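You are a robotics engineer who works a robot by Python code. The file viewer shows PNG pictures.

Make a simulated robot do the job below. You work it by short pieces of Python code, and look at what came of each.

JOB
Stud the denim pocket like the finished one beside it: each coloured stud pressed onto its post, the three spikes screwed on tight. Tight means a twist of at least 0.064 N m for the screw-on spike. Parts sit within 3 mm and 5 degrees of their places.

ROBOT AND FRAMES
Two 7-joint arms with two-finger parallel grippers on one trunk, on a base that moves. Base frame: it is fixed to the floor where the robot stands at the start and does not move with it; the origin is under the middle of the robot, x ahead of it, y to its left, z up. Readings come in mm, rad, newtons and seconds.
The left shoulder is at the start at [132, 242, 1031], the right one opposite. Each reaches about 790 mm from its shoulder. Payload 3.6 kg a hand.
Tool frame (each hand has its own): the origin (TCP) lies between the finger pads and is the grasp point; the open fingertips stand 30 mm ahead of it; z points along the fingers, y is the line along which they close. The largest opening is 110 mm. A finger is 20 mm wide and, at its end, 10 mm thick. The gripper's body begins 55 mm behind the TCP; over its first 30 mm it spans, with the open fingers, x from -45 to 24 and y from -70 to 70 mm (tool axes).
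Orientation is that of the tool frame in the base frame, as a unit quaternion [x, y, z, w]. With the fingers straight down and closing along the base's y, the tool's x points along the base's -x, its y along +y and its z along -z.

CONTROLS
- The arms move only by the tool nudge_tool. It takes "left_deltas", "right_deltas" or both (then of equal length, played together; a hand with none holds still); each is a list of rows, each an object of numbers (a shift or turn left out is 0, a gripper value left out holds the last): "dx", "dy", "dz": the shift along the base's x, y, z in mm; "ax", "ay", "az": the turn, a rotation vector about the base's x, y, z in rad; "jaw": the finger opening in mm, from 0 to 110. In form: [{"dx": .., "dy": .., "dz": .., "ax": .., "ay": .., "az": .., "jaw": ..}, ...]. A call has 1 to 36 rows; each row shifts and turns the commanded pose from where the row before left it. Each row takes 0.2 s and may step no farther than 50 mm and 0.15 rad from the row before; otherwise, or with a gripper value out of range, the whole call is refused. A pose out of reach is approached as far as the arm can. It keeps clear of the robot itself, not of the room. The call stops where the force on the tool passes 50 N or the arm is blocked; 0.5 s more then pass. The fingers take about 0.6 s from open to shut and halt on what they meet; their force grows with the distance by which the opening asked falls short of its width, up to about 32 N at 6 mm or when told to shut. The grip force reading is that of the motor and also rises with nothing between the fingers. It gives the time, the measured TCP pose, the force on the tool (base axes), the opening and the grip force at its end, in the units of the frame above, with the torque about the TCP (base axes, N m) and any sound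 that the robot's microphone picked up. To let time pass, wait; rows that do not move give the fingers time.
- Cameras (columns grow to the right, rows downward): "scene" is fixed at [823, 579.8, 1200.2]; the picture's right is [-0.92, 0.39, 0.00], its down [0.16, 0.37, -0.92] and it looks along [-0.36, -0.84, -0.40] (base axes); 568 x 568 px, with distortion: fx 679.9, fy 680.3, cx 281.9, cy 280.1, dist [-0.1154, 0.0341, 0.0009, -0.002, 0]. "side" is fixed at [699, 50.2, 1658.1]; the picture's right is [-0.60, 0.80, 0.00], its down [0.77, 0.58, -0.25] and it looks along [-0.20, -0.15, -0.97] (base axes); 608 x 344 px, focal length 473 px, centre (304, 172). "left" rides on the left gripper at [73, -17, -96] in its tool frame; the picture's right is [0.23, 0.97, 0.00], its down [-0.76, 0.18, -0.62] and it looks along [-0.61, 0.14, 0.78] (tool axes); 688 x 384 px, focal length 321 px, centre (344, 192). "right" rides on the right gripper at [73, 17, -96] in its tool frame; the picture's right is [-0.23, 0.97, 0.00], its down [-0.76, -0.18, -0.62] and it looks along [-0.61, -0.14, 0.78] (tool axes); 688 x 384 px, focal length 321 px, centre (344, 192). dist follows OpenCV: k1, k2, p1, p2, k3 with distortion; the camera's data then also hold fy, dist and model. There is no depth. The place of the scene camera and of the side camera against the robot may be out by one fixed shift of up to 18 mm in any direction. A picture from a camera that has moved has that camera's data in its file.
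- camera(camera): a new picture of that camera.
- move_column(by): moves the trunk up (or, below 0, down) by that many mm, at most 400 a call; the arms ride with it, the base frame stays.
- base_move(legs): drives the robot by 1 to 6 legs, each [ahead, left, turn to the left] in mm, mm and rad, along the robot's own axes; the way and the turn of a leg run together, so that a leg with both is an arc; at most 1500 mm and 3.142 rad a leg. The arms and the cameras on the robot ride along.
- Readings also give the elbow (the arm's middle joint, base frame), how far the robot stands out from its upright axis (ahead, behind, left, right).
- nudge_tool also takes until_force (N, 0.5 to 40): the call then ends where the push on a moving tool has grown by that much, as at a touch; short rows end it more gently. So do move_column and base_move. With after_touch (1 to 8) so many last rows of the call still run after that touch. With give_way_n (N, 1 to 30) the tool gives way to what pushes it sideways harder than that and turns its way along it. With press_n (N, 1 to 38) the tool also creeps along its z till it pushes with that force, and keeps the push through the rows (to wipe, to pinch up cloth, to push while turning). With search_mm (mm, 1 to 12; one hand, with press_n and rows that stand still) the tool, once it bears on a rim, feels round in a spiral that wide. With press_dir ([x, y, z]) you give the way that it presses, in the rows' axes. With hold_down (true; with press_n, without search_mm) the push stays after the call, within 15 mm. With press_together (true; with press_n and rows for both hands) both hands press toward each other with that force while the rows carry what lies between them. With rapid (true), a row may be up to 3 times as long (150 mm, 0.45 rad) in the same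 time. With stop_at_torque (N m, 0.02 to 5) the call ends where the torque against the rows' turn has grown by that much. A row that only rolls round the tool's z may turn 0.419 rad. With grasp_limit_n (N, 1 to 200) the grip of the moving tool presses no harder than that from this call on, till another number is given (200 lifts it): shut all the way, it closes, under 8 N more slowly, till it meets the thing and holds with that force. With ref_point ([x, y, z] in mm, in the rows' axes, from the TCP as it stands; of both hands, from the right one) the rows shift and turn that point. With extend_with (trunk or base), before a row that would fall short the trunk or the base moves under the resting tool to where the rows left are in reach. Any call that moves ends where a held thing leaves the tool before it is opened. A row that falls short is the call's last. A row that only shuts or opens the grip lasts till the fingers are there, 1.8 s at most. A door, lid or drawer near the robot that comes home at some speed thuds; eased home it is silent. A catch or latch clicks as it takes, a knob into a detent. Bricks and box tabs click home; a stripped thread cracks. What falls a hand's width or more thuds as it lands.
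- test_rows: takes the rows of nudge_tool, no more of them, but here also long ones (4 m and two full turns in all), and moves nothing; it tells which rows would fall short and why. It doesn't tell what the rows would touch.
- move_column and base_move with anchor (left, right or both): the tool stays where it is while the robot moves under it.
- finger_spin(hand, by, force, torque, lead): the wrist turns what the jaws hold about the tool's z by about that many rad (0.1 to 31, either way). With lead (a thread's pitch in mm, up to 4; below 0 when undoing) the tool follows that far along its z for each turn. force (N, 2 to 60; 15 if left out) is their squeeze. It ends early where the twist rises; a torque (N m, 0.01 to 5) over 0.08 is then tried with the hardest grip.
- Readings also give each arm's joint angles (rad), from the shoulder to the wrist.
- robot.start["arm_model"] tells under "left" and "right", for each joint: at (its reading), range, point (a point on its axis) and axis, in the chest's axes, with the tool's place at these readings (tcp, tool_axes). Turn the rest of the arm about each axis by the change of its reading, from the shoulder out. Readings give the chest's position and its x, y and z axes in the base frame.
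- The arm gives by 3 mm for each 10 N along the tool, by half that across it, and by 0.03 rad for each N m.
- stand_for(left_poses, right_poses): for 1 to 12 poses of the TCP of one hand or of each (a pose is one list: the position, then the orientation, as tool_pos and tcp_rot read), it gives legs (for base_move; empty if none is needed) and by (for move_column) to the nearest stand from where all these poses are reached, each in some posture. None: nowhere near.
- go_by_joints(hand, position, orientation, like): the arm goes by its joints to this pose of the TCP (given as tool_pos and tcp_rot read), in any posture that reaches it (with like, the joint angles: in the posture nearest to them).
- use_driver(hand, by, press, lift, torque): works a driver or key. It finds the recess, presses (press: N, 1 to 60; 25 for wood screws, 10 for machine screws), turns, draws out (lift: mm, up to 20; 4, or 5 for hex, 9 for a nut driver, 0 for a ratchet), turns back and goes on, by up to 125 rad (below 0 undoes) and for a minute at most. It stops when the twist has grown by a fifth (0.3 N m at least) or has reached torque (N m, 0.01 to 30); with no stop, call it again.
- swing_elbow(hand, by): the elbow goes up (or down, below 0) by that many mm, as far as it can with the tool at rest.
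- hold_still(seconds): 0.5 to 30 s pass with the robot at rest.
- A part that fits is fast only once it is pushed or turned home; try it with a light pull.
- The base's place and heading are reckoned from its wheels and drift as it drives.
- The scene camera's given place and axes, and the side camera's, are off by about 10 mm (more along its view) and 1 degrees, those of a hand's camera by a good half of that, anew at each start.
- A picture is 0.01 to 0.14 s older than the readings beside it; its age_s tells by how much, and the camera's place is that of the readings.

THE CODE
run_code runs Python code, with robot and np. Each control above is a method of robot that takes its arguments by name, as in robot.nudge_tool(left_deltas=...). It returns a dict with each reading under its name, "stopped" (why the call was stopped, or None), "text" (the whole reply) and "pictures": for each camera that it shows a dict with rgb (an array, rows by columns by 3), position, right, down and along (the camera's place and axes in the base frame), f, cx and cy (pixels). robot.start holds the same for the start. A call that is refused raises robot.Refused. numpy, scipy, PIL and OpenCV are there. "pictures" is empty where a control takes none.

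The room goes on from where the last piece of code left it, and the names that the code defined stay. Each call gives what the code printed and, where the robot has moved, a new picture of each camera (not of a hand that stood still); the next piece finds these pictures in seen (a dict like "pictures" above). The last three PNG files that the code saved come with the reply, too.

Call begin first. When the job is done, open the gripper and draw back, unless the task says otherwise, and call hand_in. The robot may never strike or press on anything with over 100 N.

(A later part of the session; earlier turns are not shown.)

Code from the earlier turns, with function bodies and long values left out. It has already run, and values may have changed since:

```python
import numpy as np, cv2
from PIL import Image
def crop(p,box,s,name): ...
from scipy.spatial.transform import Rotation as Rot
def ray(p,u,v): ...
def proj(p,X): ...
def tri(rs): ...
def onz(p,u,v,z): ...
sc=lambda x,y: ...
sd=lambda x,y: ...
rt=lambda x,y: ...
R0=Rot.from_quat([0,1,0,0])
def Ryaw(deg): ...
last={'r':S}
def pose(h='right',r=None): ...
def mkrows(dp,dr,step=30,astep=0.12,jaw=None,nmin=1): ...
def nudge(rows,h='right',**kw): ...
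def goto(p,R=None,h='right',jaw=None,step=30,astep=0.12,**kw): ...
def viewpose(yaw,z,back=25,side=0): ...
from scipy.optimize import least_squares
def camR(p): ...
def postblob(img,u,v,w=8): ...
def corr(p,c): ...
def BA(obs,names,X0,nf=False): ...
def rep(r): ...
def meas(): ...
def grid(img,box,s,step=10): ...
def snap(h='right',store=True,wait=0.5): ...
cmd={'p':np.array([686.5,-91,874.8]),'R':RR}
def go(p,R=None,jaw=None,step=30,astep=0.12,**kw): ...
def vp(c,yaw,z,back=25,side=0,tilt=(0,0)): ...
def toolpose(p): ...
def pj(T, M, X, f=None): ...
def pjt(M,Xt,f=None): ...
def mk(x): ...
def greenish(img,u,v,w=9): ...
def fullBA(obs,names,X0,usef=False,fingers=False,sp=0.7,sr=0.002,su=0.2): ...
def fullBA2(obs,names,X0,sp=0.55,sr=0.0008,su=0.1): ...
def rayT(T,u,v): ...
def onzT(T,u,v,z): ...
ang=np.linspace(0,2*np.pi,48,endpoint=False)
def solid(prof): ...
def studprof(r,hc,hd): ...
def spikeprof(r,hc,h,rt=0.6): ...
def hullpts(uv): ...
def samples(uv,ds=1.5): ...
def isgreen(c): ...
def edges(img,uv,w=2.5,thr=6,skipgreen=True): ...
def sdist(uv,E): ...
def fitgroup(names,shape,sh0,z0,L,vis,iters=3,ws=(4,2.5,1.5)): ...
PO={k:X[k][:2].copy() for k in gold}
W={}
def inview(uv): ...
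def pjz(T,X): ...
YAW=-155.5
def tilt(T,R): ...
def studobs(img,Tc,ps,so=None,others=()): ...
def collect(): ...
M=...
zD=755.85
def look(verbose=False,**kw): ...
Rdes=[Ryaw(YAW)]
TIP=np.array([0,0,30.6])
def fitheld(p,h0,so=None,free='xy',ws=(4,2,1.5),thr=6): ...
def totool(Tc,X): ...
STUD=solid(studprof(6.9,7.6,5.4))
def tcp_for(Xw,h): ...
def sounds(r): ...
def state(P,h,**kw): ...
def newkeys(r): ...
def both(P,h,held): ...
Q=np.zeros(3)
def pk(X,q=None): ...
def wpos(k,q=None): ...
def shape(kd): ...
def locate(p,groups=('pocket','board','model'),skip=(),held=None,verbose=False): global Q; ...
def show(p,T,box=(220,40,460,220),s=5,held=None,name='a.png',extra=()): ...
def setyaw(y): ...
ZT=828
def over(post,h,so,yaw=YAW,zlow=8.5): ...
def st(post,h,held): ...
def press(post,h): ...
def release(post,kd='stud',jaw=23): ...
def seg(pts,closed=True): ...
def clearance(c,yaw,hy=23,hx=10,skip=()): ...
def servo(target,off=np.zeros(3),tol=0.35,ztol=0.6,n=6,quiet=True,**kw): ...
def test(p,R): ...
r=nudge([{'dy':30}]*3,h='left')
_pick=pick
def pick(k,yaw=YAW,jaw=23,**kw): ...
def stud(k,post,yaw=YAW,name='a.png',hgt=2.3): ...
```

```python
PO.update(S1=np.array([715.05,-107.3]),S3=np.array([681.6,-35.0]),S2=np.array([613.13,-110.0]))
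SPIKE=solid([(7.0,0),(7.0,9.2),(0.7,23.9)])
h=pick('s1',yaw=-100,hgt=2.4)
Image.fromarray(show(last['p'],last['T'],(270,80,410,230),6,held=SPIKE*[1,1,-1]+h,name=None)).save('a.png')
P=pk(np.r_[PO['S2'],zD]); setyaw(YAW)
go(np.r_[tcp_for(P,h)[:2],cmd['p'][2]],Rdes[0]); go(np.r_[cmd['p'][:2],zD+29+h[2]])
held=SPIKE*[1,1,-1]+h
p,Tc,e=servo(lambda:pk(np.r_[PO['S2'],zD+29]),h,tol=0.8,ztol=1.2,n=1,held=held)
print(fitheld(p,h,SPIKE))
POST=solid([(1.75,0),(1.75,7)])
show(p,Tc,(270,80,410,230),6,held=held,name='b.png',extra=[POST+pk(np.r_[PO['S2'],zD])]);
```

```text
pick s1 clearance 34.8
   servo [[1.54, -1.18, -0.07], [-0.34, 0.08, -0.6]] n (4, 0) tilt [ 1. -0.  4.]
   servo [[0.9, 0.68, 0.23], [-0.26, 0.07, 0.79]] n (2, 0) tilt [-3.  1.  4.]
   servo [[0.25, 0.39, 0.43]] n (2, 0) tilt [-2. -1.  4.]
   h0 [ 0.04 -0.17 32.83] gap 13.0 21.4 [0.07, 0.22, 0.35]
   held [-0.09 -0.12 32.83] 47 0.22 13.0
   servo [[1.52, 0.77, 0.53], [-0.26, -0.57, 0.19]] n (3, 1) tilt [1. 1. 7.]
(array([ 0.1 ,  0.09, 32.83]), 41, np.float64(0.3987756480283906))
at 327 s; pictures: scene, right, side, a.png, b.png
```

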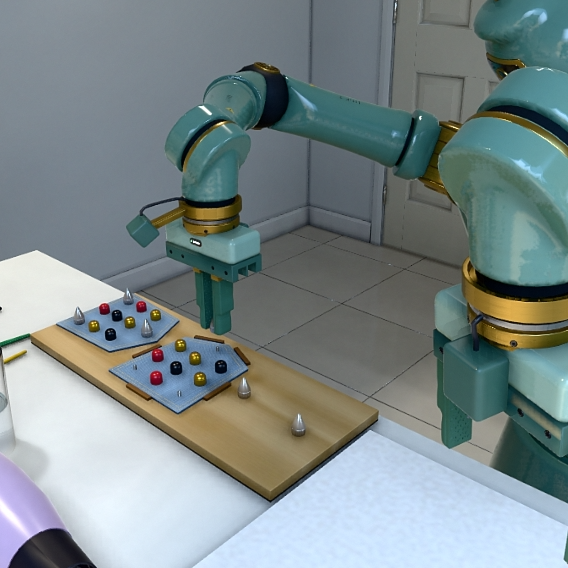

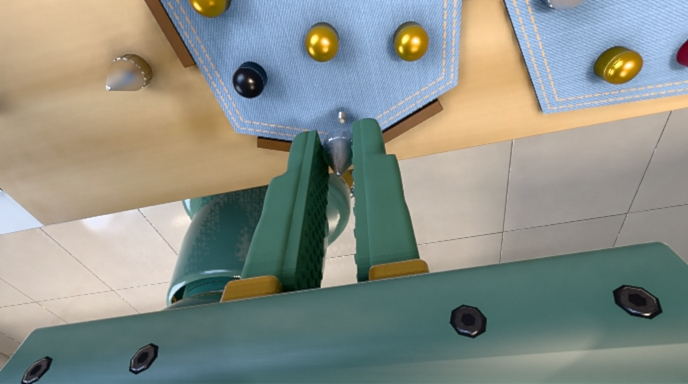

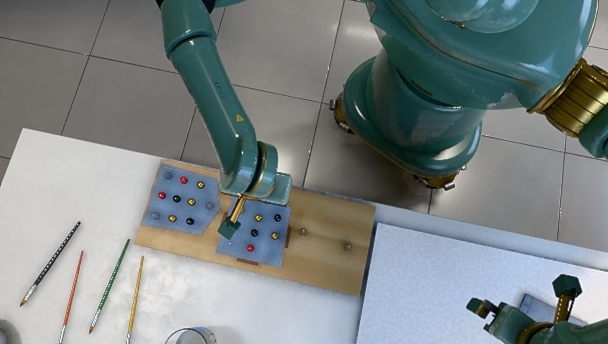

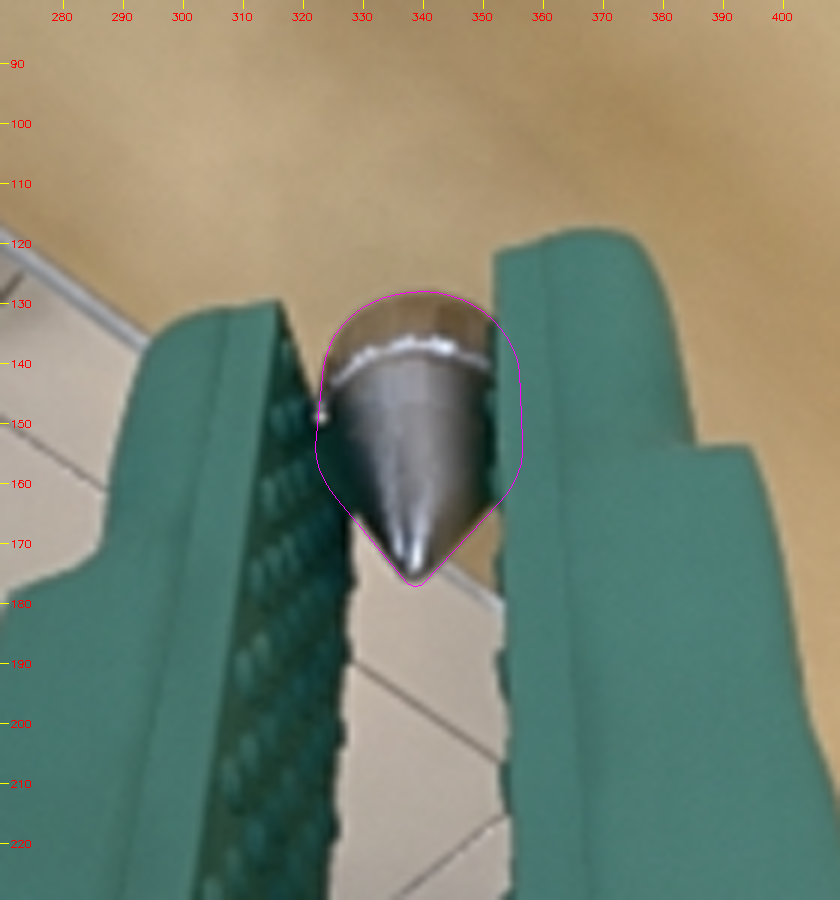

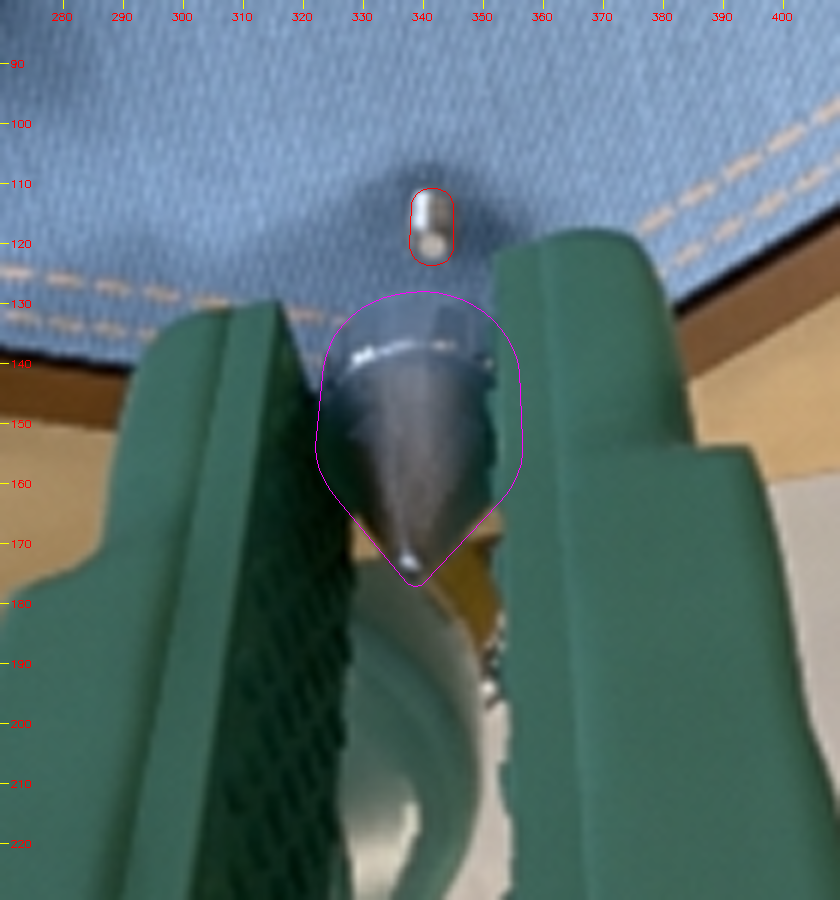

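```python
h=np.array([0.0,-0.1,32.83]); held=SPIKE*[1,1,-1]+h; post='S2'
go(cmd['p']+[0,0,-19.3])
p,Tc,e=servo(lambda:pk(np.r_[PO[post],zD+9.5]),h,tol=0.35,ztol=0.8,n=7,held=held)
def seat(post,h,fmax=3):
    held=SPIKE*[1,1,-1]+h; corr_=np.zeros(2)
    for i in range(14):
        r1=go(cmd['p']+np.r_[corr_,-1.0]); e,f=st(post,h,held)
        print('   ',round(cmd['p'][2],1),e,f,[r['heard'] for r in (r1,last['r']) if 'heard' in r])
        corr_=-0.5*e[:2] if (np.linalg.norm(e[:2])>0.35 and e[2]>4) else np.zeros(2)
        if f[2]>fmax: break
    return e,f
seat(post,h)
print(last['r']['text'])
```

```text
servo [[-0.9, -2.2, 0.14], [-0.5, 0.54, -0.08], [-0.47, 0.48, -0.01], [0.81, 0.54, 0.18], [-0.22, -0.51, 1.15], [0.38, -0.01, -0.15], [-0.36, 0.16, -0.21], [-0.39, 0.23, -0.22]] n (3, 1) tilt [2. 2. 7.]
    798.7 [0.17 0.27 8.96] [ 0.02 -0.22 -0.61] []
    797.7 [0.84 0.36 8.04] [-0.34 -0.42 -0.23] []
    796.7 [ 0.24 -0.17  7.22] [ 0.05 -0.25 -0.23] []
    795.7 [-0.46 -0.39  6.03] [-0.23  0.07 -0.36] []
    794.7 [ 0.21 -0.26  5.2 ] [ 0.07 -0.22 -0.38] []
    793.7 [-0.16  0.2   4.36] [-0.37 -0.29 -0.17] []
    792.7 [-0.43 -0.06  2.85] [-1.56  0.05  0.27] []
    791.7 [-0.43 -0.05  2.82] [-2.01 -0.33  3.59] []
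time_s: 342.8
left_tool_pos: [562.2, 336.9, 908.0]
left_tcp_rot: [-0.004, 0.998, -0.002, -0.066]
left_wrist_force: [-0.6, -0.4, -0.9]
left_mean force: [-0.03, 0.08, 0.14]
left_torque: [0.0, 0.0, 0.0]
left_finger_gap: 110.0
left_finger_force: 0.0
left_joint angles: [2.84, 0.932, -2.126, 1.642, 2.88, -2.203, 1.4]
left_elbow: [336.9, 476.7, 1060.3]
right_tool_pos: [613.7, -109.7, 792.5]
right_tcp_rot: [0.977, 0.215, -0.001, -0.002]
right_wrist_force: [-2.5, -1.5, 3.8]
right_mean force: [-2.01, -0.33, 3.59]
right_torque: [0.0, 0.03, -0.02]
right_finger_gap: 13.0
right_finger_force: 21.3
right_joint angles: [2.34, 0.464, -1.791, 1.623, -1.859, 1.78, 0.127]
right_elbow: [461.9, -356.8, 1001.4]
trunk travel left (down, up): [-50.0, 713.0]
robot x, y, heading: [4.1, 0.2, 0.003]
stands out: [711.0, 270.0, 553.0, 425.0]
chest position: [163.0, -0.1, 931.6]
chest axes: [[0.8908, -0.0001, -0.4544], [0.0001, 1.0, -0.0001], [0.4544, 0.0, 0.8908]]
at 343 s; pictures: scene, right, side
```

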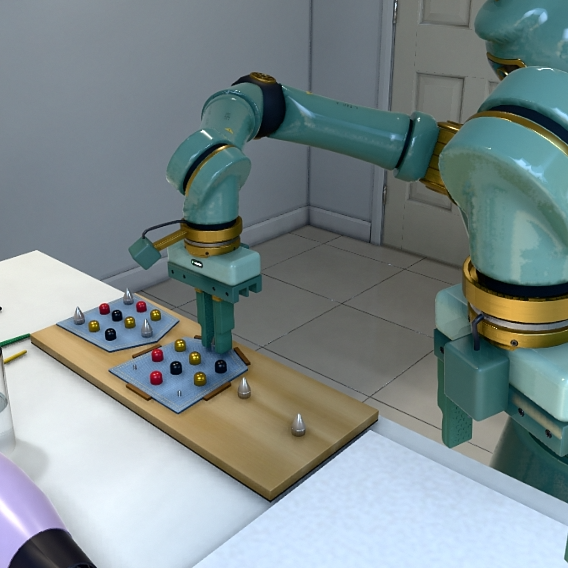

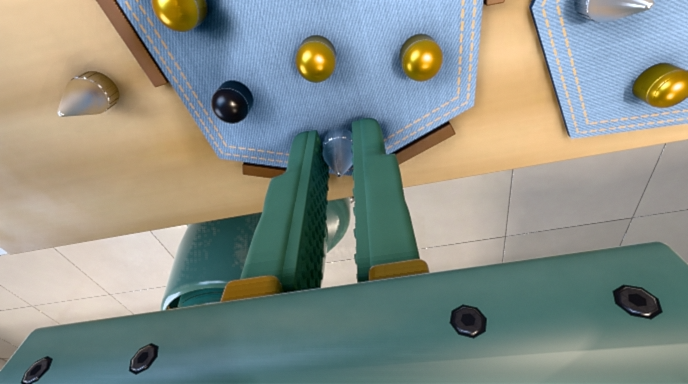

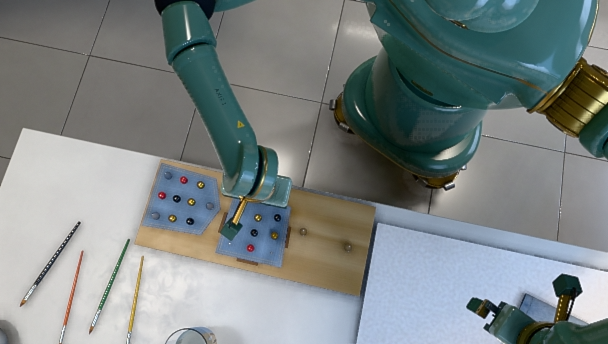

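```python
def torq(n=8):
    a=[];f=[]
    for i in range(n):
        r=robot.nudge_tool(right_deltas=[{'dz':0}]); a.append(r['right_torque']); f.append(r['right_wrist_force'])
    last['r']=r
    return np.mean(a,0),np.mean(f,0)
cur={'yaw':YAW}
def turn(deg,dz=0,astep=0.15,**kw):
    # deg>0 clockwise seen from above
    n=max(1,int(np.ceil(abs(np.radians(deg))/astep)))
    r=nudge([{'az':float(-np.radians(deg)/n),'dz':float(dz/n)}]*n,**kw)
    cur['yaw']-=deg; cmd['p']=cmd['p']+[0,0,dz]; cmd['R']=Rot.from_euler('z',-deg,degrees=True)*cmd['R']; Rdes[0]=Ryaw(cur['yaw'])
    if 'heard' in r: print('HEARD',r['heard'])
    return r
r=nudge([{'jaw':0,'dx':0.3}],grasp_limit_n=10); cmd['p']=cmd['p']+[0.3,0,0]
print(r['right_finger_gap'],r['right_finger_force'])
np.set_printoptions(precision=3,suppress=True)
print(torq(12))
for i in range(4):
    r=turn(30,stop_at_torque=0.06)
    e,f=st(post,h,held); print(cur['yaw'],e,f,torq(6)[0],last['p']['n'],last['r']['right_finger_gap'],Q*[1,1,57.3])
    if r['stopped']: break
```

```text
13.7 10.5
(array([-0.015,  0.066, -0.001]), array([-2.267, -0.542,  3.958]))
-185.5 [-0.321 -0.151  2.771] [-2.11 -0.61  1.76] [-0.01   0.055 -0.   ] (3, 0) 13.7 [0.644 1.385 0.198]
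-215.5 [-0.299 -0.113  2.585] [-2.12 -0.94  2.25] [-0.017  0.058 -0.003] (6, 0) 13.7 [0.231 1.686 0.169]
-245.5 [-0.398 -0.295  2.573] [-0.67  1.9   1.79] [ 0.043 -0.01   0.002] (6, 0) 13.7 [0.572 1.657 0.087]
-275.5 [-0.187 -0.223  2.157] [-2.13 -0.6   1.6 ] [-0.002  0.045 -0.003] (5, 0) 13.7 [ 1.293  1.345 -0.173]
at 361 s; pictures: scene, right, side
```

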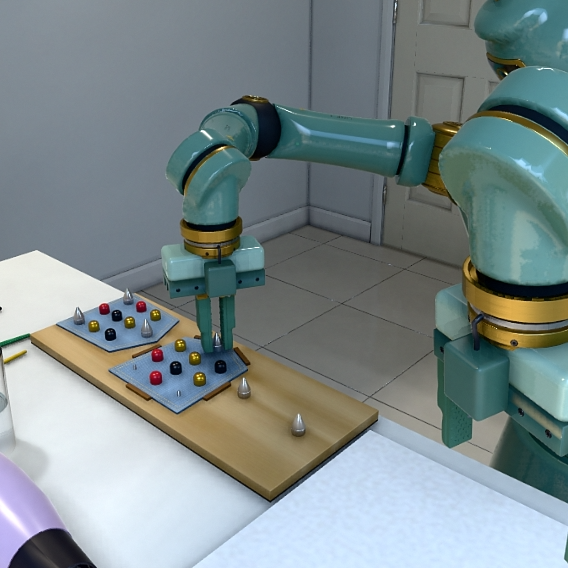

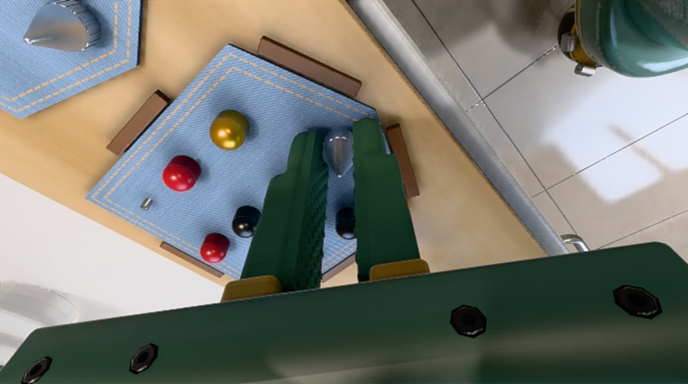

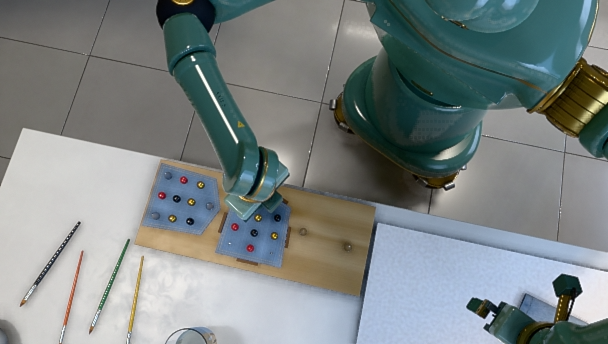

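```python
def spikeheight(p,Tc,post,z0):
    z=z0
    for w in (3.5,2,1.5):
        E,n=edges(p['rgb'],pj(Tc,M,SPIKE+pk(np.r_[PO[post],zD+z])),w)
        s=least_squares(lambda x:sdist(pj(Tc,M,SPIKE+pk(np.r_[PO[post],zD+x[0]])),E),[z],loss='soft_l1',f_scale=0.3); z=s.x[0]
    return z,len(E)
def regrip(post,yaw0,zest,grip=10,jaw=19.5,tipz=2.3):
    nudge([{'jaw':jaw}],grasp_limit_n=grip)
    turn(cur['yaw']-yaw0,astep=0.3)
    p,Tc=look(skip=(post,)); z,n=spikeheight(p,Tc,post,zest)
    p,Tc,e=servo(lambda:pk(np.r_[PO[post],zD+max(zest,0)+tipz]),TIP,tol=0.5,ztol=0.6,n=3,skip=(post,))
    z2,n=spikeheight(p,Tc,post,zest); print('   spike height',round(z,2),round(z2,2),n)
    last['topen']=show(p,Tc,(280,90,400,210),4,name=None,extra=[SPIKE+pk(np.r_[PO[post],zD+z2])])
    r=nudge([{'jaw':0}],grasp_limit_n=grip); print('   grip',r['right_finger_gap'],r['right_finger_force'])
    return (z+z2)/2
z=regrip('S2',-110,2.3)
Image.fromarray(last['topen']).save('a.png')
e0,f=st(post,TIP,held); print(e0,f)
go(cmd['p']+[0,0,-0.6])
for i in range(3):
    r=turn(55,dz=-0.15,stop_at_torque=0.06)
    e,f=st(post,TIP,held); print(cur['yaw'],e,f,torq(4)[0],last['p']['n'],last['r']['right_finger_gap'],Q*[1,1,57.3])
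    if r['stopped']: break
```

```text
servo [[1.06, -0.02, 0.57], [-0.3, 0.66, -0.03], [-0.04, 0.23, 0.76], [-0.7, 0.09, -0.48]] n (4, 1) tilt [0. 4. 3.]
   spike height 3.01 3.03 83
   grip 13.6 8.7
[-0.128  0.618  5.383] [-2.12 -0.54 -0.2 ]
-165.0 [0.632 0.099 4.939] [-1.41 -1.15  2.09] [-0.025  0.022 -0.002] (4, 0) 13.5 [ 0.477  0.439 -0.266]
-220.0 [ 0.446 -1.027  5.318] [-2.2  -1.5  -0.23] [-0.017  0.05   0.003] (5, 0) 13.5 [ 0.829  0.811 -0.977]
-275.0 [-0.387 -1.257  4.809] [-5.13 -3.16  0.07] [-0.067  0.113  0.007] (5, 0) 13.5 [ 1.577  0.751 -0.864]
at 381 s; pictures: scene, side, a.png
```

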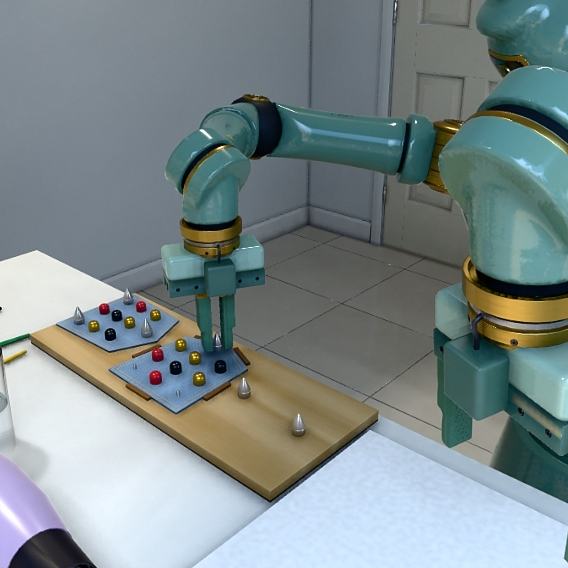

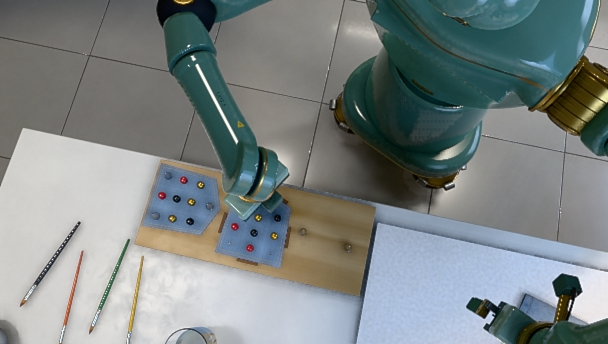

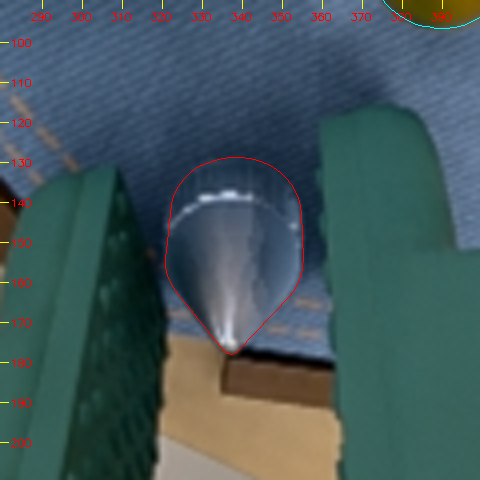

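```python
def stroke(post,deg,parts=3,push=0.6,dz=-0.4,tq=0.06):
    go(cmd['p']+[0,0,-push]); stopped=False
    for i in range(parts):
        r=turn(deg/parts,dz=dz/parts,stop_at_torque=tq)
        t,f=torq(4); print('     ',round(cur['yaw']),'F',f,'Tz',round(t[2],3))
        if r['stopped'] or t[2]>0.045: return True
        s=np.linalg.norm(f[:2])
        if s>2.5: go(cmd['p']+np.r_[f[:2]/s*min(0.7,0.15*s),0])
    return False
for j in range(2):
    z=regrip('S2',-110,z-0.4)
    if stroke('S2',165): break
Image.fromarray(last['topen']).save('a.png')
```

```text
servo [[-0.13, 0.09, 0.25]] n (4, 1) tilt [-0.  6. -2.]
   spike height 2.99 2.86 83
   grip 13.5 8.4
      -165 F [-1.7   -1.125  1.5  ] Tz -0.0
      -220 F [-2.175 -0.7    1.775] Tz -0.01
      -275 F [-2.725 -2.35   2.375] Tz 0.005
   servo [[-0.7, 1.9, 0.43], [0.32, -0.35, 0.98], [0.54, -0.78, -0.23], [0.26, 0.05, 0.58]] n (4, 1) tilt [-2.  7.  0.]
   spike height 2.42 2.52 82
   grip 13.4 8.0
      -165 F [-1.375 -1.3   -0.05 ] Tz -0.018
      -220 F [-2.525 -1.075  0.025] Tz -0.015
      -275 F [-2.075 -1.525  0.025] Tz -0.005
at 414 s; pictures: scene, side, a.png
```

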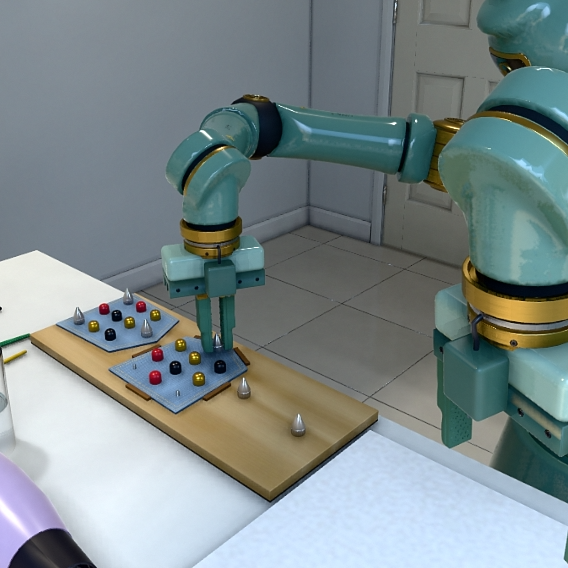

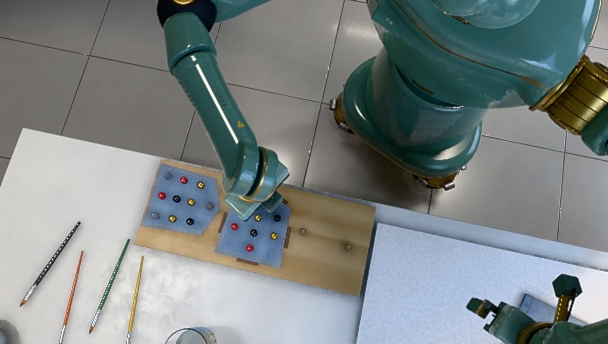

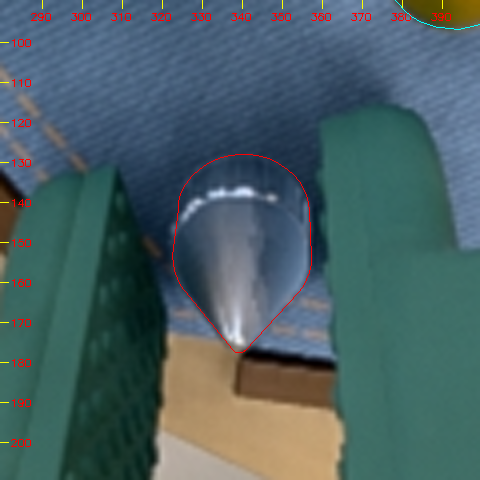

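```python
for j in range(4):
    z=regrip('S2',-110,z-0.35)
    if stroke('S2',165): break
Image.fromarray(last['topen']).save('a.png')
```

```text
servo [[0.93, 0.8, 0.03], [-0.57, -0.27, -0.01], [0.07, 0.25, -0.29]] n (4, 1) tilt [-3.  2. -0.]
   spike height 2.24 2.39 85
   grip 13.5 8.5
      -165 F [-0.675  0.15   0.075] Tz 0.012
      -220 F [-1.7   -1.125  0.2  ] Tz -0.03
      -275 F [-2.225 -0.7   -0.   ] Tz 0.008
   servo [[1.02, 0.41, 0.36], [-0.5, 0.37, -0.19], [-0.23, -0.1, 0.72], [-0.25, -0.09, 0.68]] n (4, 1) tilt [-2.  3. -4.]
   spike height 2.21 1.61 81
   grip 13.3 9.7
      -165 F [ 2.225  1.    -0.325] Tz 0.003
      -220 F [-2.075 -1.325  0.1  ] Tz -0.01
      -275 F [-3.675 -3.175  0.35 ] Tz 0.028
   servo [[-0.2, 0.42, -0.45]] n (4, 1) tilt [-0.  3. -3.]
   spike height 1.96 1.87 82
   grip 13.3 8.0
      -165 F [-1.625 -0.25  -0.05 ] Tz -0.023
      -220 F [-2.5   -0.725  1.15 ] Tz -0.015
      -275 F [ 0.825 -1.575  2.   ] Tz -0.01
   servo [[1.03, -0.12, 0.13], [-0.56, 0.19, -0.09], [-0.3, -0.35, 0.62], [0.36, 0.1, 0.35]] n (4, 1) tilt [ 3.  2. -5.]
   spike height 1.7 1.85 78
   grip 13.5 8.6
      -165 F [-0.325  2.1    1.925] Tz -0.012
      -220 F [-1.    -0.2    0.325] Tz 0.002
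      -275 F [-1.075  0.05  -0.15 ] Tz -0.01
at 481 s; pictures: scene, side, a.png
```

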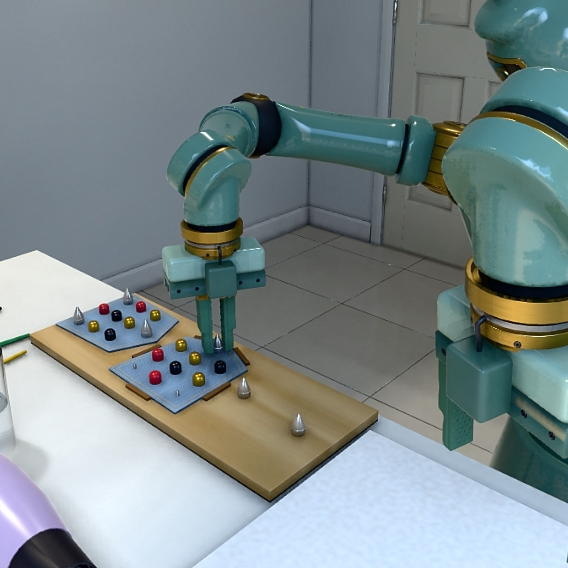

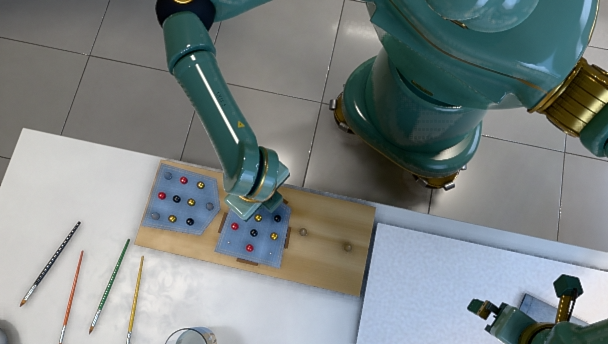

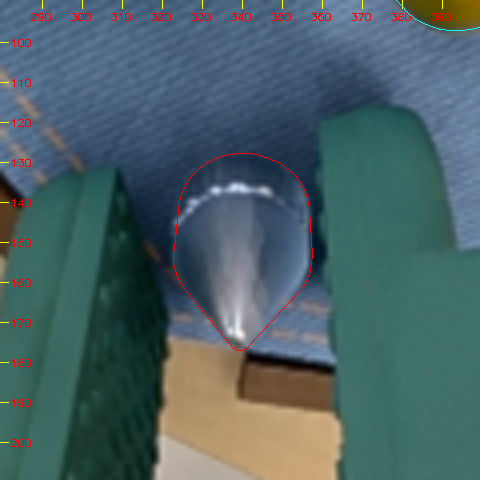

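```python
done=False
for j in range(8):
    z=regrip('S2',-110,z-0.23,grip=9)
    if stroke('S2',165,push=0.5,dz=-0.25): done=True;break
print(done); print(torq(16))
Image.fromarray(last['topen']).save('a.png')
```

```text
servo [[0.08, 0.95, 0.74], [0.41, 0.34, -0.57], [-0.31, -0.72, -0.01], [-0.61, 0.21, -0.23]] n (4, 1) tilt [-2.  3. -5.]
   spike height 1.53 1.6 77
   grip 13.3 8.3
      -165 F [ 0.875 -1.225  2.625] Tz -0.018
      -220 F [ 0.25  -1.15   2.725] Tz -0.008
      -275 F [-3.475 -2.425  0.175] Tz 0.03
   servo [[-0.13, 0.69, 0.43], [0.19, 0.07, 0.58]] n (4, 1) tilt [ -2.   5. -10.]
   spike height 1.1 1.01 77
   grip 13.6 8.7
      -165 F [ 0.25 -0.05  0.3 ] Tz -0.002
      -220 F [ 0.425 -0.825 -0.15 ] Tz -0.012
      -275 F [-2.25 -0.55  2.  ] Tz -0.02
   servo [[-0.03, 0.54, -0.49], [0.24, 0.09, 0.41]] n (4, 1) tilt [-5.  2. -8.]
   spike height 1.06 0.8 78
   grip 13.6 8.3
      -165 F [ 0.075  1.425 -0.075] Tz -0.002
      -220 F [ 0.625 -1.6    0.025] Tz -0.005
      -275 F [-2.25  -0.925  0.4  ] Tz 0.0
   servo [[0.88, 0.21, 1.23], [-0.79, -0.07, 0.16], [-0.23, 0.35, -0.14]] n (4, 1) tilt [  3.   3. -10.]
   spike height 1.05 1.0 80
   grip 13.5 8.4
      -165 F [-1.05  -0.775  1.725] Tz -0.032
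      -220 F [-1.05  -1.4    0.125] Tz -0.005
      -275 F [-2.225 -0.35   0.15 ] Tz 0.0
   servo [[0.04, -0.55, -0.17], [-0.23, 0.24, 0.66], [0.41, 0.8, 0.41], [-0.45, -0.16, -0.14]] n (4, 1) tilt [-2.  5. -8.]
   spike height 1.09 0.94 79
   grip 13.7 6.8
      -165 F [0.65  0.125 0.05 ] Tz 0.002
      -220 F [ 0.225 -1.7   -0.2  ] Tz 0.008
      -275 F [-2.55  -0.725  0.4  ] Tz 0.025
   servo [[0.03, -0.2, 0.29]] n (4, 1) tilt [ -4.   7. -13.]
   spike height 1.0 0.99 79
   grip 13.5 8.9
      -165 F [ 0.975 -2.     2.2  ] Tz -0.002
      -220 F [-2.35 -0.05 -0.45] Tz 0.008
      -275 F [-2.075 -0.85   1.55 ] Tz 0.0
   servo [[0.13, -0.19, 0.5]] n (4, 1) tilt [ -1.   4. -13.]
   spike height 0.92 0.96 82
   grip 13.8 8.7
      -165 F [-0.925  0.     0.   ] Tz -0.018
      -220 F [ 1.3 -0.9 -0.4] Tz 0.002
      -275 F [-1.725 -0.975 -0.025] Tz 0.002
   servo [[0.51, 0.06, 1.69], [-0.1, -1.21, -0.16], [0.35, 0.12, 0.52]] n (4, 1) tilt [ -4.   1. -11.]
   spike height 0.85 0.87 78
   grip 13.4 8.4
      -165 F [ 0.45  -0.225  1.975] Tz 0.002
      -220 F [ 1.225 -1.9    2.225] Tz -0.0
      -275 F [-2.125 -0.65   0.575] Tz 0.01
False
(array([-0.044,  0.054, -0.001]), array([-2.069, -1.288, -0.087]))
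at 631 s; pictures: scene, side, a.png
```

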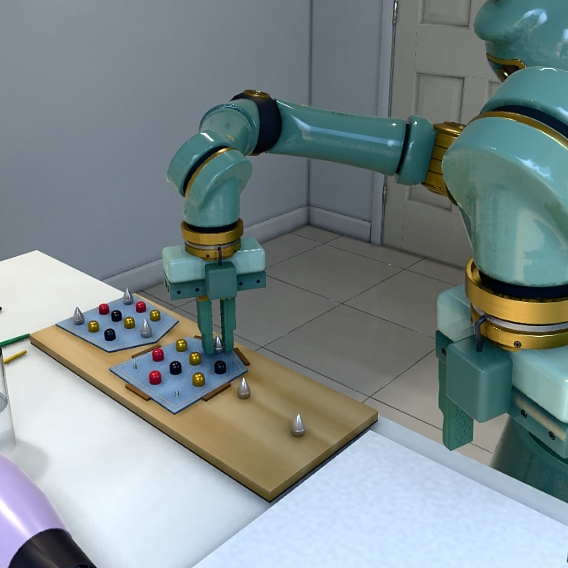

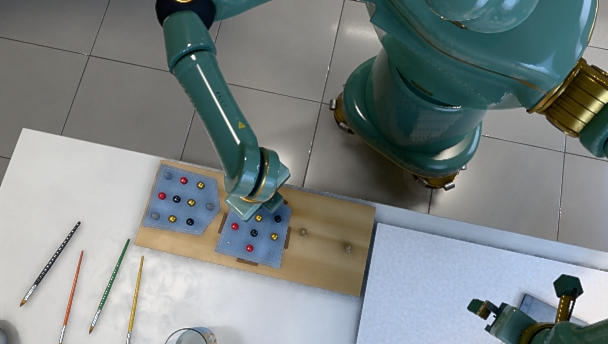

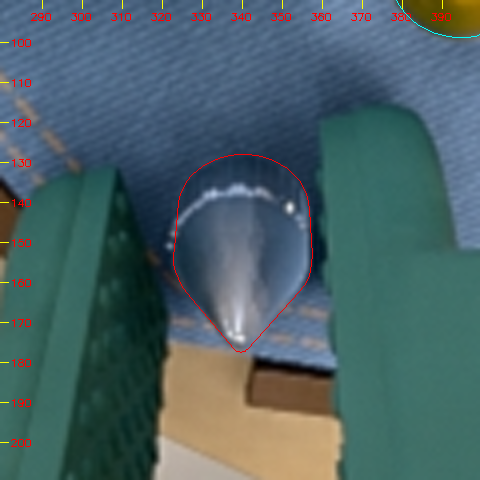

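```python
nudge([{'jaw':21}]); turn(cur['yaw']-YAW,astep=0.3); go(np.r_[cmd['p'][:2],ZT],step=15)
W['S2']=('spike',np.r_[PO['S2'],zD],'pocket')
nudge([{'jaw':90}])
vs=[]
for pos,y in [((640,-95,835),-155.5),((650,-150,835),-170),((610,-80,835),-90),((600,-130,835),-240)]:
    go(pos,setyaw(y)); cur['yaw']=y; p,Tc=look(); p,Tc=look(verbose=True); vs.append((p,Tc,Q.copy()))
def cropat(p,Tc,X,so=None,s=8,w=32):
    uv=pj(Tc,M,np.array(X)+[0,0,10])[0]; u,v=int(uv[0]),int(uv[1]); u=min(max(u,w),688-w); v=min(max(v,w),384-w)
    box=(u-w,v-w,u+w,v+w); t=grid(p['rgb'],box,s)
    if so is not None:
        cvt=lambda uv:np.round((uv-box[:2]+0.5)*s).astype(np.int32)
        for z,r in ((0,7),(9.2,7)):
            for q in cvt(pj(Tc,M,np.c_[r*np.cos(ang),r*np.sin(ang),np.full(48,z)]+X))[::2]: cv2.circle(t,tuple(int(a) for a in q),1,(255,0,0),-1)
        cv2.drawMarker(t,tuple(int(a) for a in cvt(pj(Tc,M,np.array(X)+[0,0,24])[0])),(255,0,0),cv2.MARKER_CROSS,8,1)
    return t
# model tip spike from the model's studs
ax_=(W['mG2'][1]-W['mR2'][1])[:2]; ax_/=np.linalg.norm(ax_); mS2=np.r_[W['mG2'][1][:2]+35.6*ax_,755.85]
Image.fromarray(np.vstack([np.hstack([cropat(p,Tc,pk(np.r_[PO['S2'],zD],q),1,s=6) for p,Tc,q in vs]),np.hstack([cropat(p,Tc,mS2,1,s=6) for p,Tc,q in vs])])).save('a.png')
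```

```text
loc [-0.644 -0.718  1.445] [-0.355 -0.201 -0.153] Q [ 0.629  0.143 -2.038] [] [('G1', 0.12), ('K1', 0.29), ('G2', 0.18), ('G3', 0.13), ('K2', 0.26), ('mG1', 0.1), ('mR1', 0.23)]
 loc [-0.286 -0.74  -0.19 ] [-1.255 -0.234  0.261] Q [ 0.852  0.184 -2.093] [] [('R1', 0.28), ('G1', 0.11), ('K1', 0.25), ('G2', 0.16), ('G3', 0.14), ('K2', 0.33), ('mG1', 0.13), ('mR1', 0.2)]
 loc [ 0.092  0.203 -0.371] [0.505 0.123 0.037] Q [ 0.4   -0.756 -2.02 ] [] [('G1', 0.12), ('R2', 0.3), ('K1', 0.24), ('G2', 0.13), ('K2', 0.19)]
 loc [-0.178 -0.746 -0.393] [-0.441  0.15  -0.077] Q [ 1.149  2.489 -1.948] [] [('R1', 0.22), ('G1', 0.11), ('R2', 0.24), ('K1', 0.26), ('G2', 0.12), ('K2', 0.27)]
at 648 s; pictures: scene, right, side, a.png
```

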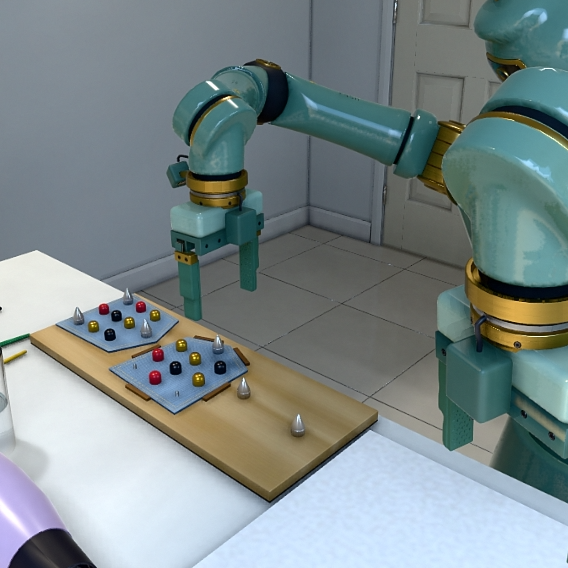

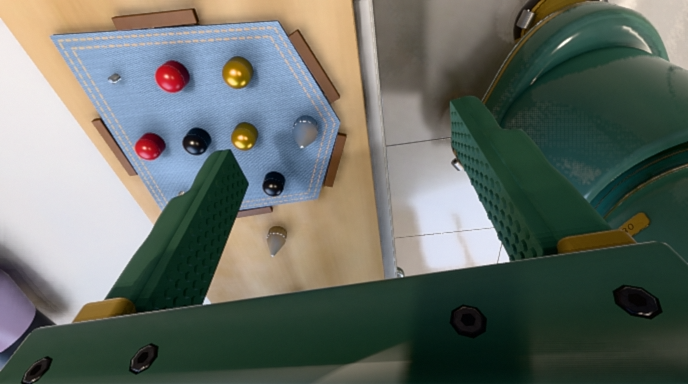

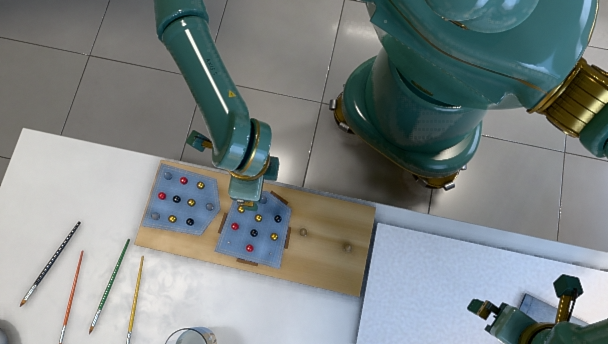

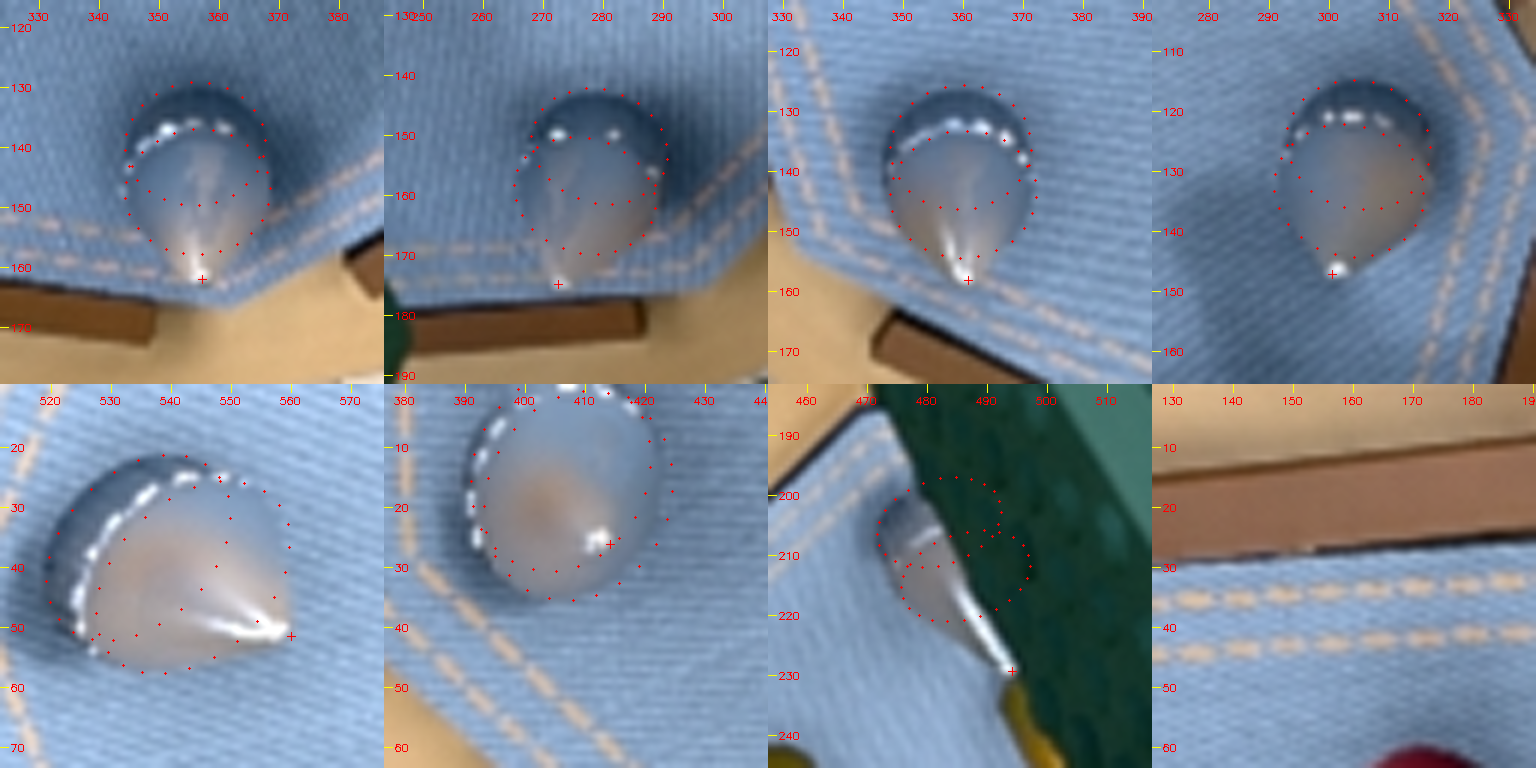

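```python
def onto(post,yaw=YAW,tipz=3.0,jaw=21):
    P=pk(np.r_[PO[post],zD]); cur['yaw']=yaw
    go([P[0],P[1],max(cmd['p'][2],ZT)],setyaw(yaw),jaw=jaw); nudge([{'jaw':jaw}])
    tg=lambda z:(lambda:pk(np.r_[PO[post],zD+z]))
    go([P[0],P[1],zD+29+30.6]); servo(tg(29),TIP,tol=0.8,ztol=1.2,n=3)
    r=go(cmd['p']+[0,0,-(29-12)],step=8,until_force=5); assert not r['stopped']
    servo(tg(12),TIP,tol=0.8,ztol=1,n=2)
    go(cmd['p']+[0,0,-(12-tipz)],step=5); return servo(tg(tipz),TIP,tol=0.4,ztol=0.6,n=5)
p,Tc,e=onto('S2',-130)
print(spikeheight(p,Tc,'S2',0.3))
r=robot.finger_spin(hand='right',by=6.3,force=15,torque=0.08,lead=0.5); last['r']=r
print(r['text'])
```

```text
servo [[2.72, 0.18, -4.37], [0.6, -0.98, -0.49], [-0.05, 0.52, -0.12]] n (3, 3) tilt [ -2.   7. -18.]
   servo [[0.56, 0.5, -0.04]] n (3, 2) tilt [ -5.   5. -17.]
   servo [[-0.02, -0.53, -0.42], [-0.69, -0.6, 0.42], [-0.04, -0.13, 0.19]] n (3, 1) tilt [ -3.   4. -18.]
(np.float64(0.8053939123280116), 78)
time_s: 693.4
left_tool_pos: [563.2, 339.2, 908.1]
left_tcp_rot: [-0.007, 0.998, -0.001, -0.063]
left_wrist_force: [-0.5, 0.5, 0.0]
left_mean force: [0.15, 0.14, -0.03]
left_torque: [-0.02, 0.0, -0.02]
left_finger_gap: 110.0
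left_finger_force: 0.0
left_joint angles: [2.871, 0.927, -2.171, 1.644, 2.869, -2.169, 1.37]
left_elbow: [336.5, 481.7, 1063.4]
right_tool_pos: [612.5, -106.3, 791.5]
right_tcp_rot: [0.982, -0.186, -0.001, -0.003]
right_wrist_force: [0.4, -0.2, 0.1]
right_mean force: [0.25, -0.06, -0.03]
right_torque: [0.0, 0.0, -0.01]
right_finger_gap: 22.2
right_finger_force: 0.1
right_joint angles: [2.267, 0.471, -1.691, 1.627, -1.962, 1.864, 0.92]
right_elbow: [466.0, -356.4, 983.9]
trunk travel left (down, up): [-45.0, 718.0]
robot x, y, heading: [4.1, 0.2, 0.003]
stands out: [701.0, 270.0, 553.0, 424.0]
chest position: [163.8, -0.2, 930.8]
chest axes: [[0.8907, 0.0, -0.4547], [0.0, 1.0, -0.0001], [0.4547, 0.0001, 0.8907]]
fingers rolled: 3.875
strokes: 5
stopped: the twist at the wrist rose to the torque asked for
at 693 s; pictures: scene, right, side
```

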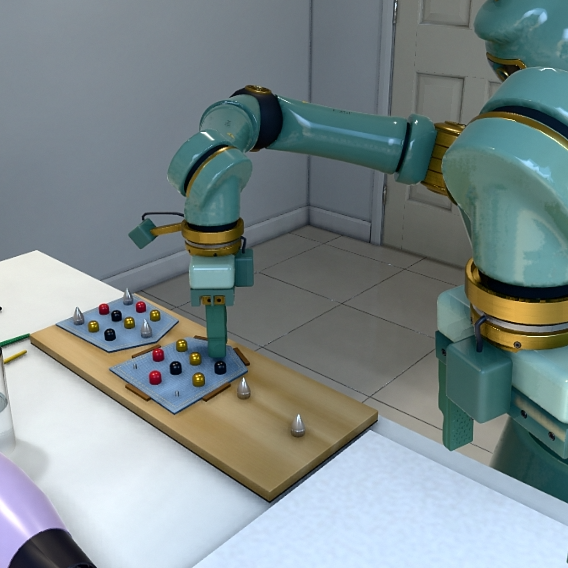

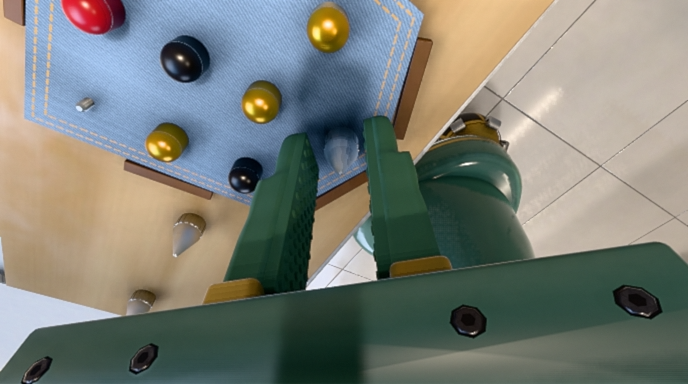

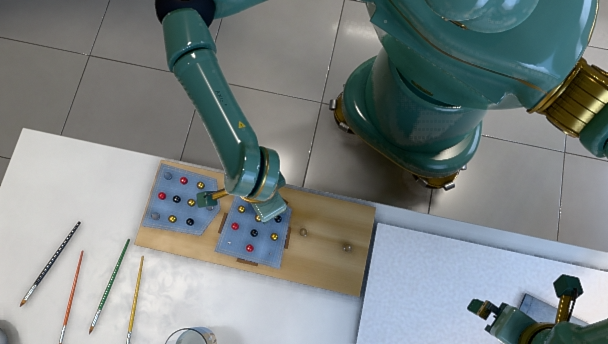

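```python
def resync(skip=()):
    p,Tc=look(skip=skip); p,Tc=look(skip=skip)
    y=(Tc[1]*R0.inv()).as_euler('zyx',degrees=True)[0]
    while y>-20: y-=360
    cur['yaw']=y; Rdes[0]=Ryaw(y); cmd['p']=Tc[0].copy(); cmd['R']=Rdes[0]
    print('resync',Tc[0],round(y,1),tilt(Tc,Rdes[0]).round(0),'Q',Q*[1,1,57.3]); return p,Tc
p,Tc=resync(skip=('S2',)); print(spikeheight(p,Tc,'S2',0.3))
servo(lambda:pk(np.r_[PO['S2'],zD+2.6]),TIP,tol=0.4,ztol=0.6,n=5,skip=('S2',))
t0,f0=torq(16); print('open',t0,f0)
def verify(post,grip=15,goal=0.075,steps=14,dstep=1.0):
    r=nudge([{'jaw':0}],grasp_limit_n=grip); t,f=torq(12); print('  grip',r['right_finger_gap'],r['right_finger_force'],t,f)
    for i in range(steps):
        r=turn(dstep); t,f=torq(12); p,Tc=look(skip=(post,)); y=(Tc[1]*Ryaw(cur['yaw']).inv()).as_rotvec()[2]
        print('  ',i,'Tz %.3f'%t[2],'F',f,'Q',Q*[1,1,57.3],'yawlag',round(np.degrees(y),2))
        if t[2]>goal: break
    return t
verify('S2')
```

```text
resync [ 613.287 -106.678  790.352] -201.4 [6. 0. 0.] Q [ 1.213  1.19  -2.167]
(np.float64(0.0005181473556104349), 77)
   servo [[0.1, -0.07, -1.31], [-0.16, -0.05, -0.01]] n (4, 0) tilt [5. 1. 2.]
open [-0.003 -0.001 -0.008] [-0.206 -0.069 -0.131]
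  grip 13.3 14.1 [-0.023 -0.022 -0.018] [ 0.608 -1.367  2.467]
   0 Tz 0.076 F [-0.517  1.867  1.942] Q [ 0.676  1.266 -2.06 ] yawlag 0.59
at 710 s; pictures: scene, right, side
```

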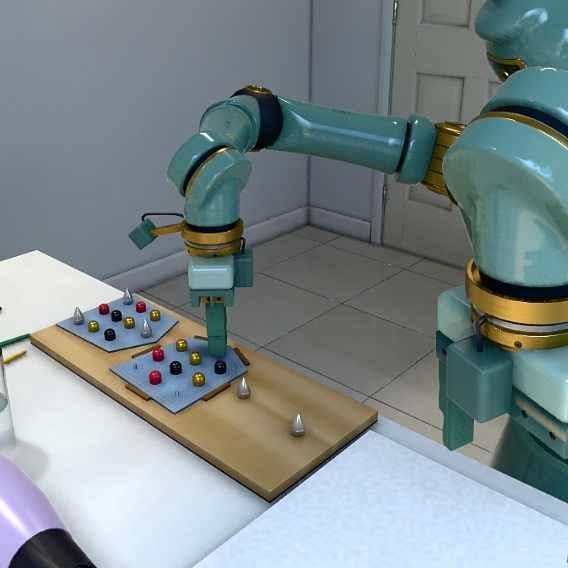

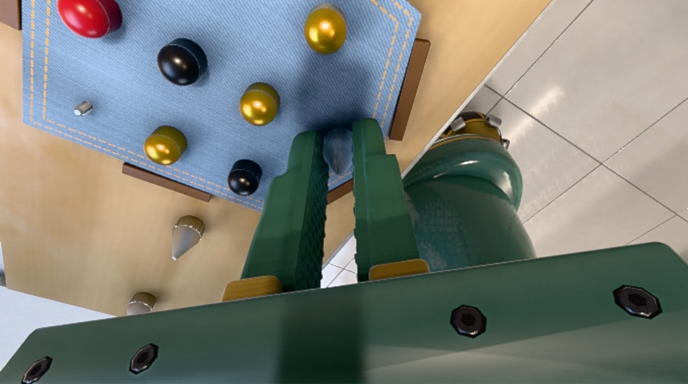

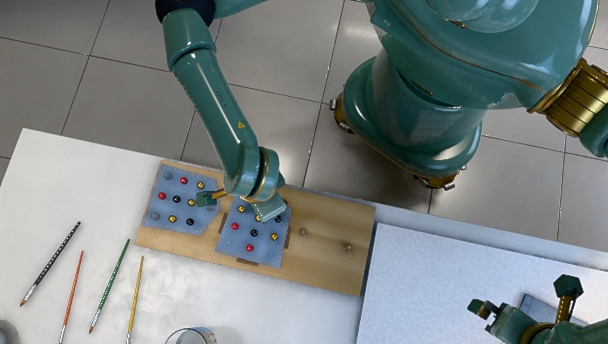

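```python
print(torq(25))
turn(0.5); t,f=torq(25); print(t,f)
if t[2]<0.08:
    turn(0.7); t,f=torq(25); print(t,f)
r=nudge([{'jaw':21}]); print(newkeys(r)); print(torq(20))
go(np.r_[cmd['p'][:2],ZT],step=15); p,Tc=look(verbose=True)
Image.fromarray(cropat(p,Tc,pk(np.r_[PO['S2'],zD]),1)).save('a.png')
for k in ('s2','s3'): print(k,[(y,round(float(clearance(W[k][1],y,skip=(k,))),1)) for y in (-235,-215,-195,-175,-155,-135,-115,-95,-80,-65)])
```

```text
(array([0.032, 0.011, 0.058]), array([-0.284,  1.04 ,  2.06 ]))
[-0.02  -0.031  0.019] [ 1.176 -0.92   2.284]
[0.04  0.012 0.082] [-0.384  1.916  2.092]
{}
(array([-0.002,  0.   ,  0.009]), array([ 0.205, -0.185, -0.165]))
 loc [-0.007  0.107 -0.664] [-0.203 -0.016  0.001] Q [ 0.685  1.12  -1.88 ] [] [('K1', 0.21), ('G2', 0.12), ('G3', 0.14), ('K2', 0.31)]
s2 [(-235, 13.1), (-215, 9.3), (-195, 3.1), (-175, 0.0), (-155, 0.8), (-135, 0.0), (-115, 0.3), (-95, 3.6), (-80, 8.1), (-65, 13.7)]
s3 [(-235, 67.7), (-215, 60.8), (-195, 56.9), (-175, 57.1), (-155, 57.9), (-135, 56.5), (-115, 59.3), (-95, 65.5), (-80, 70.7), (-65, 70.9)]
at 742 s; pictures: scene, right, side, a.png
```

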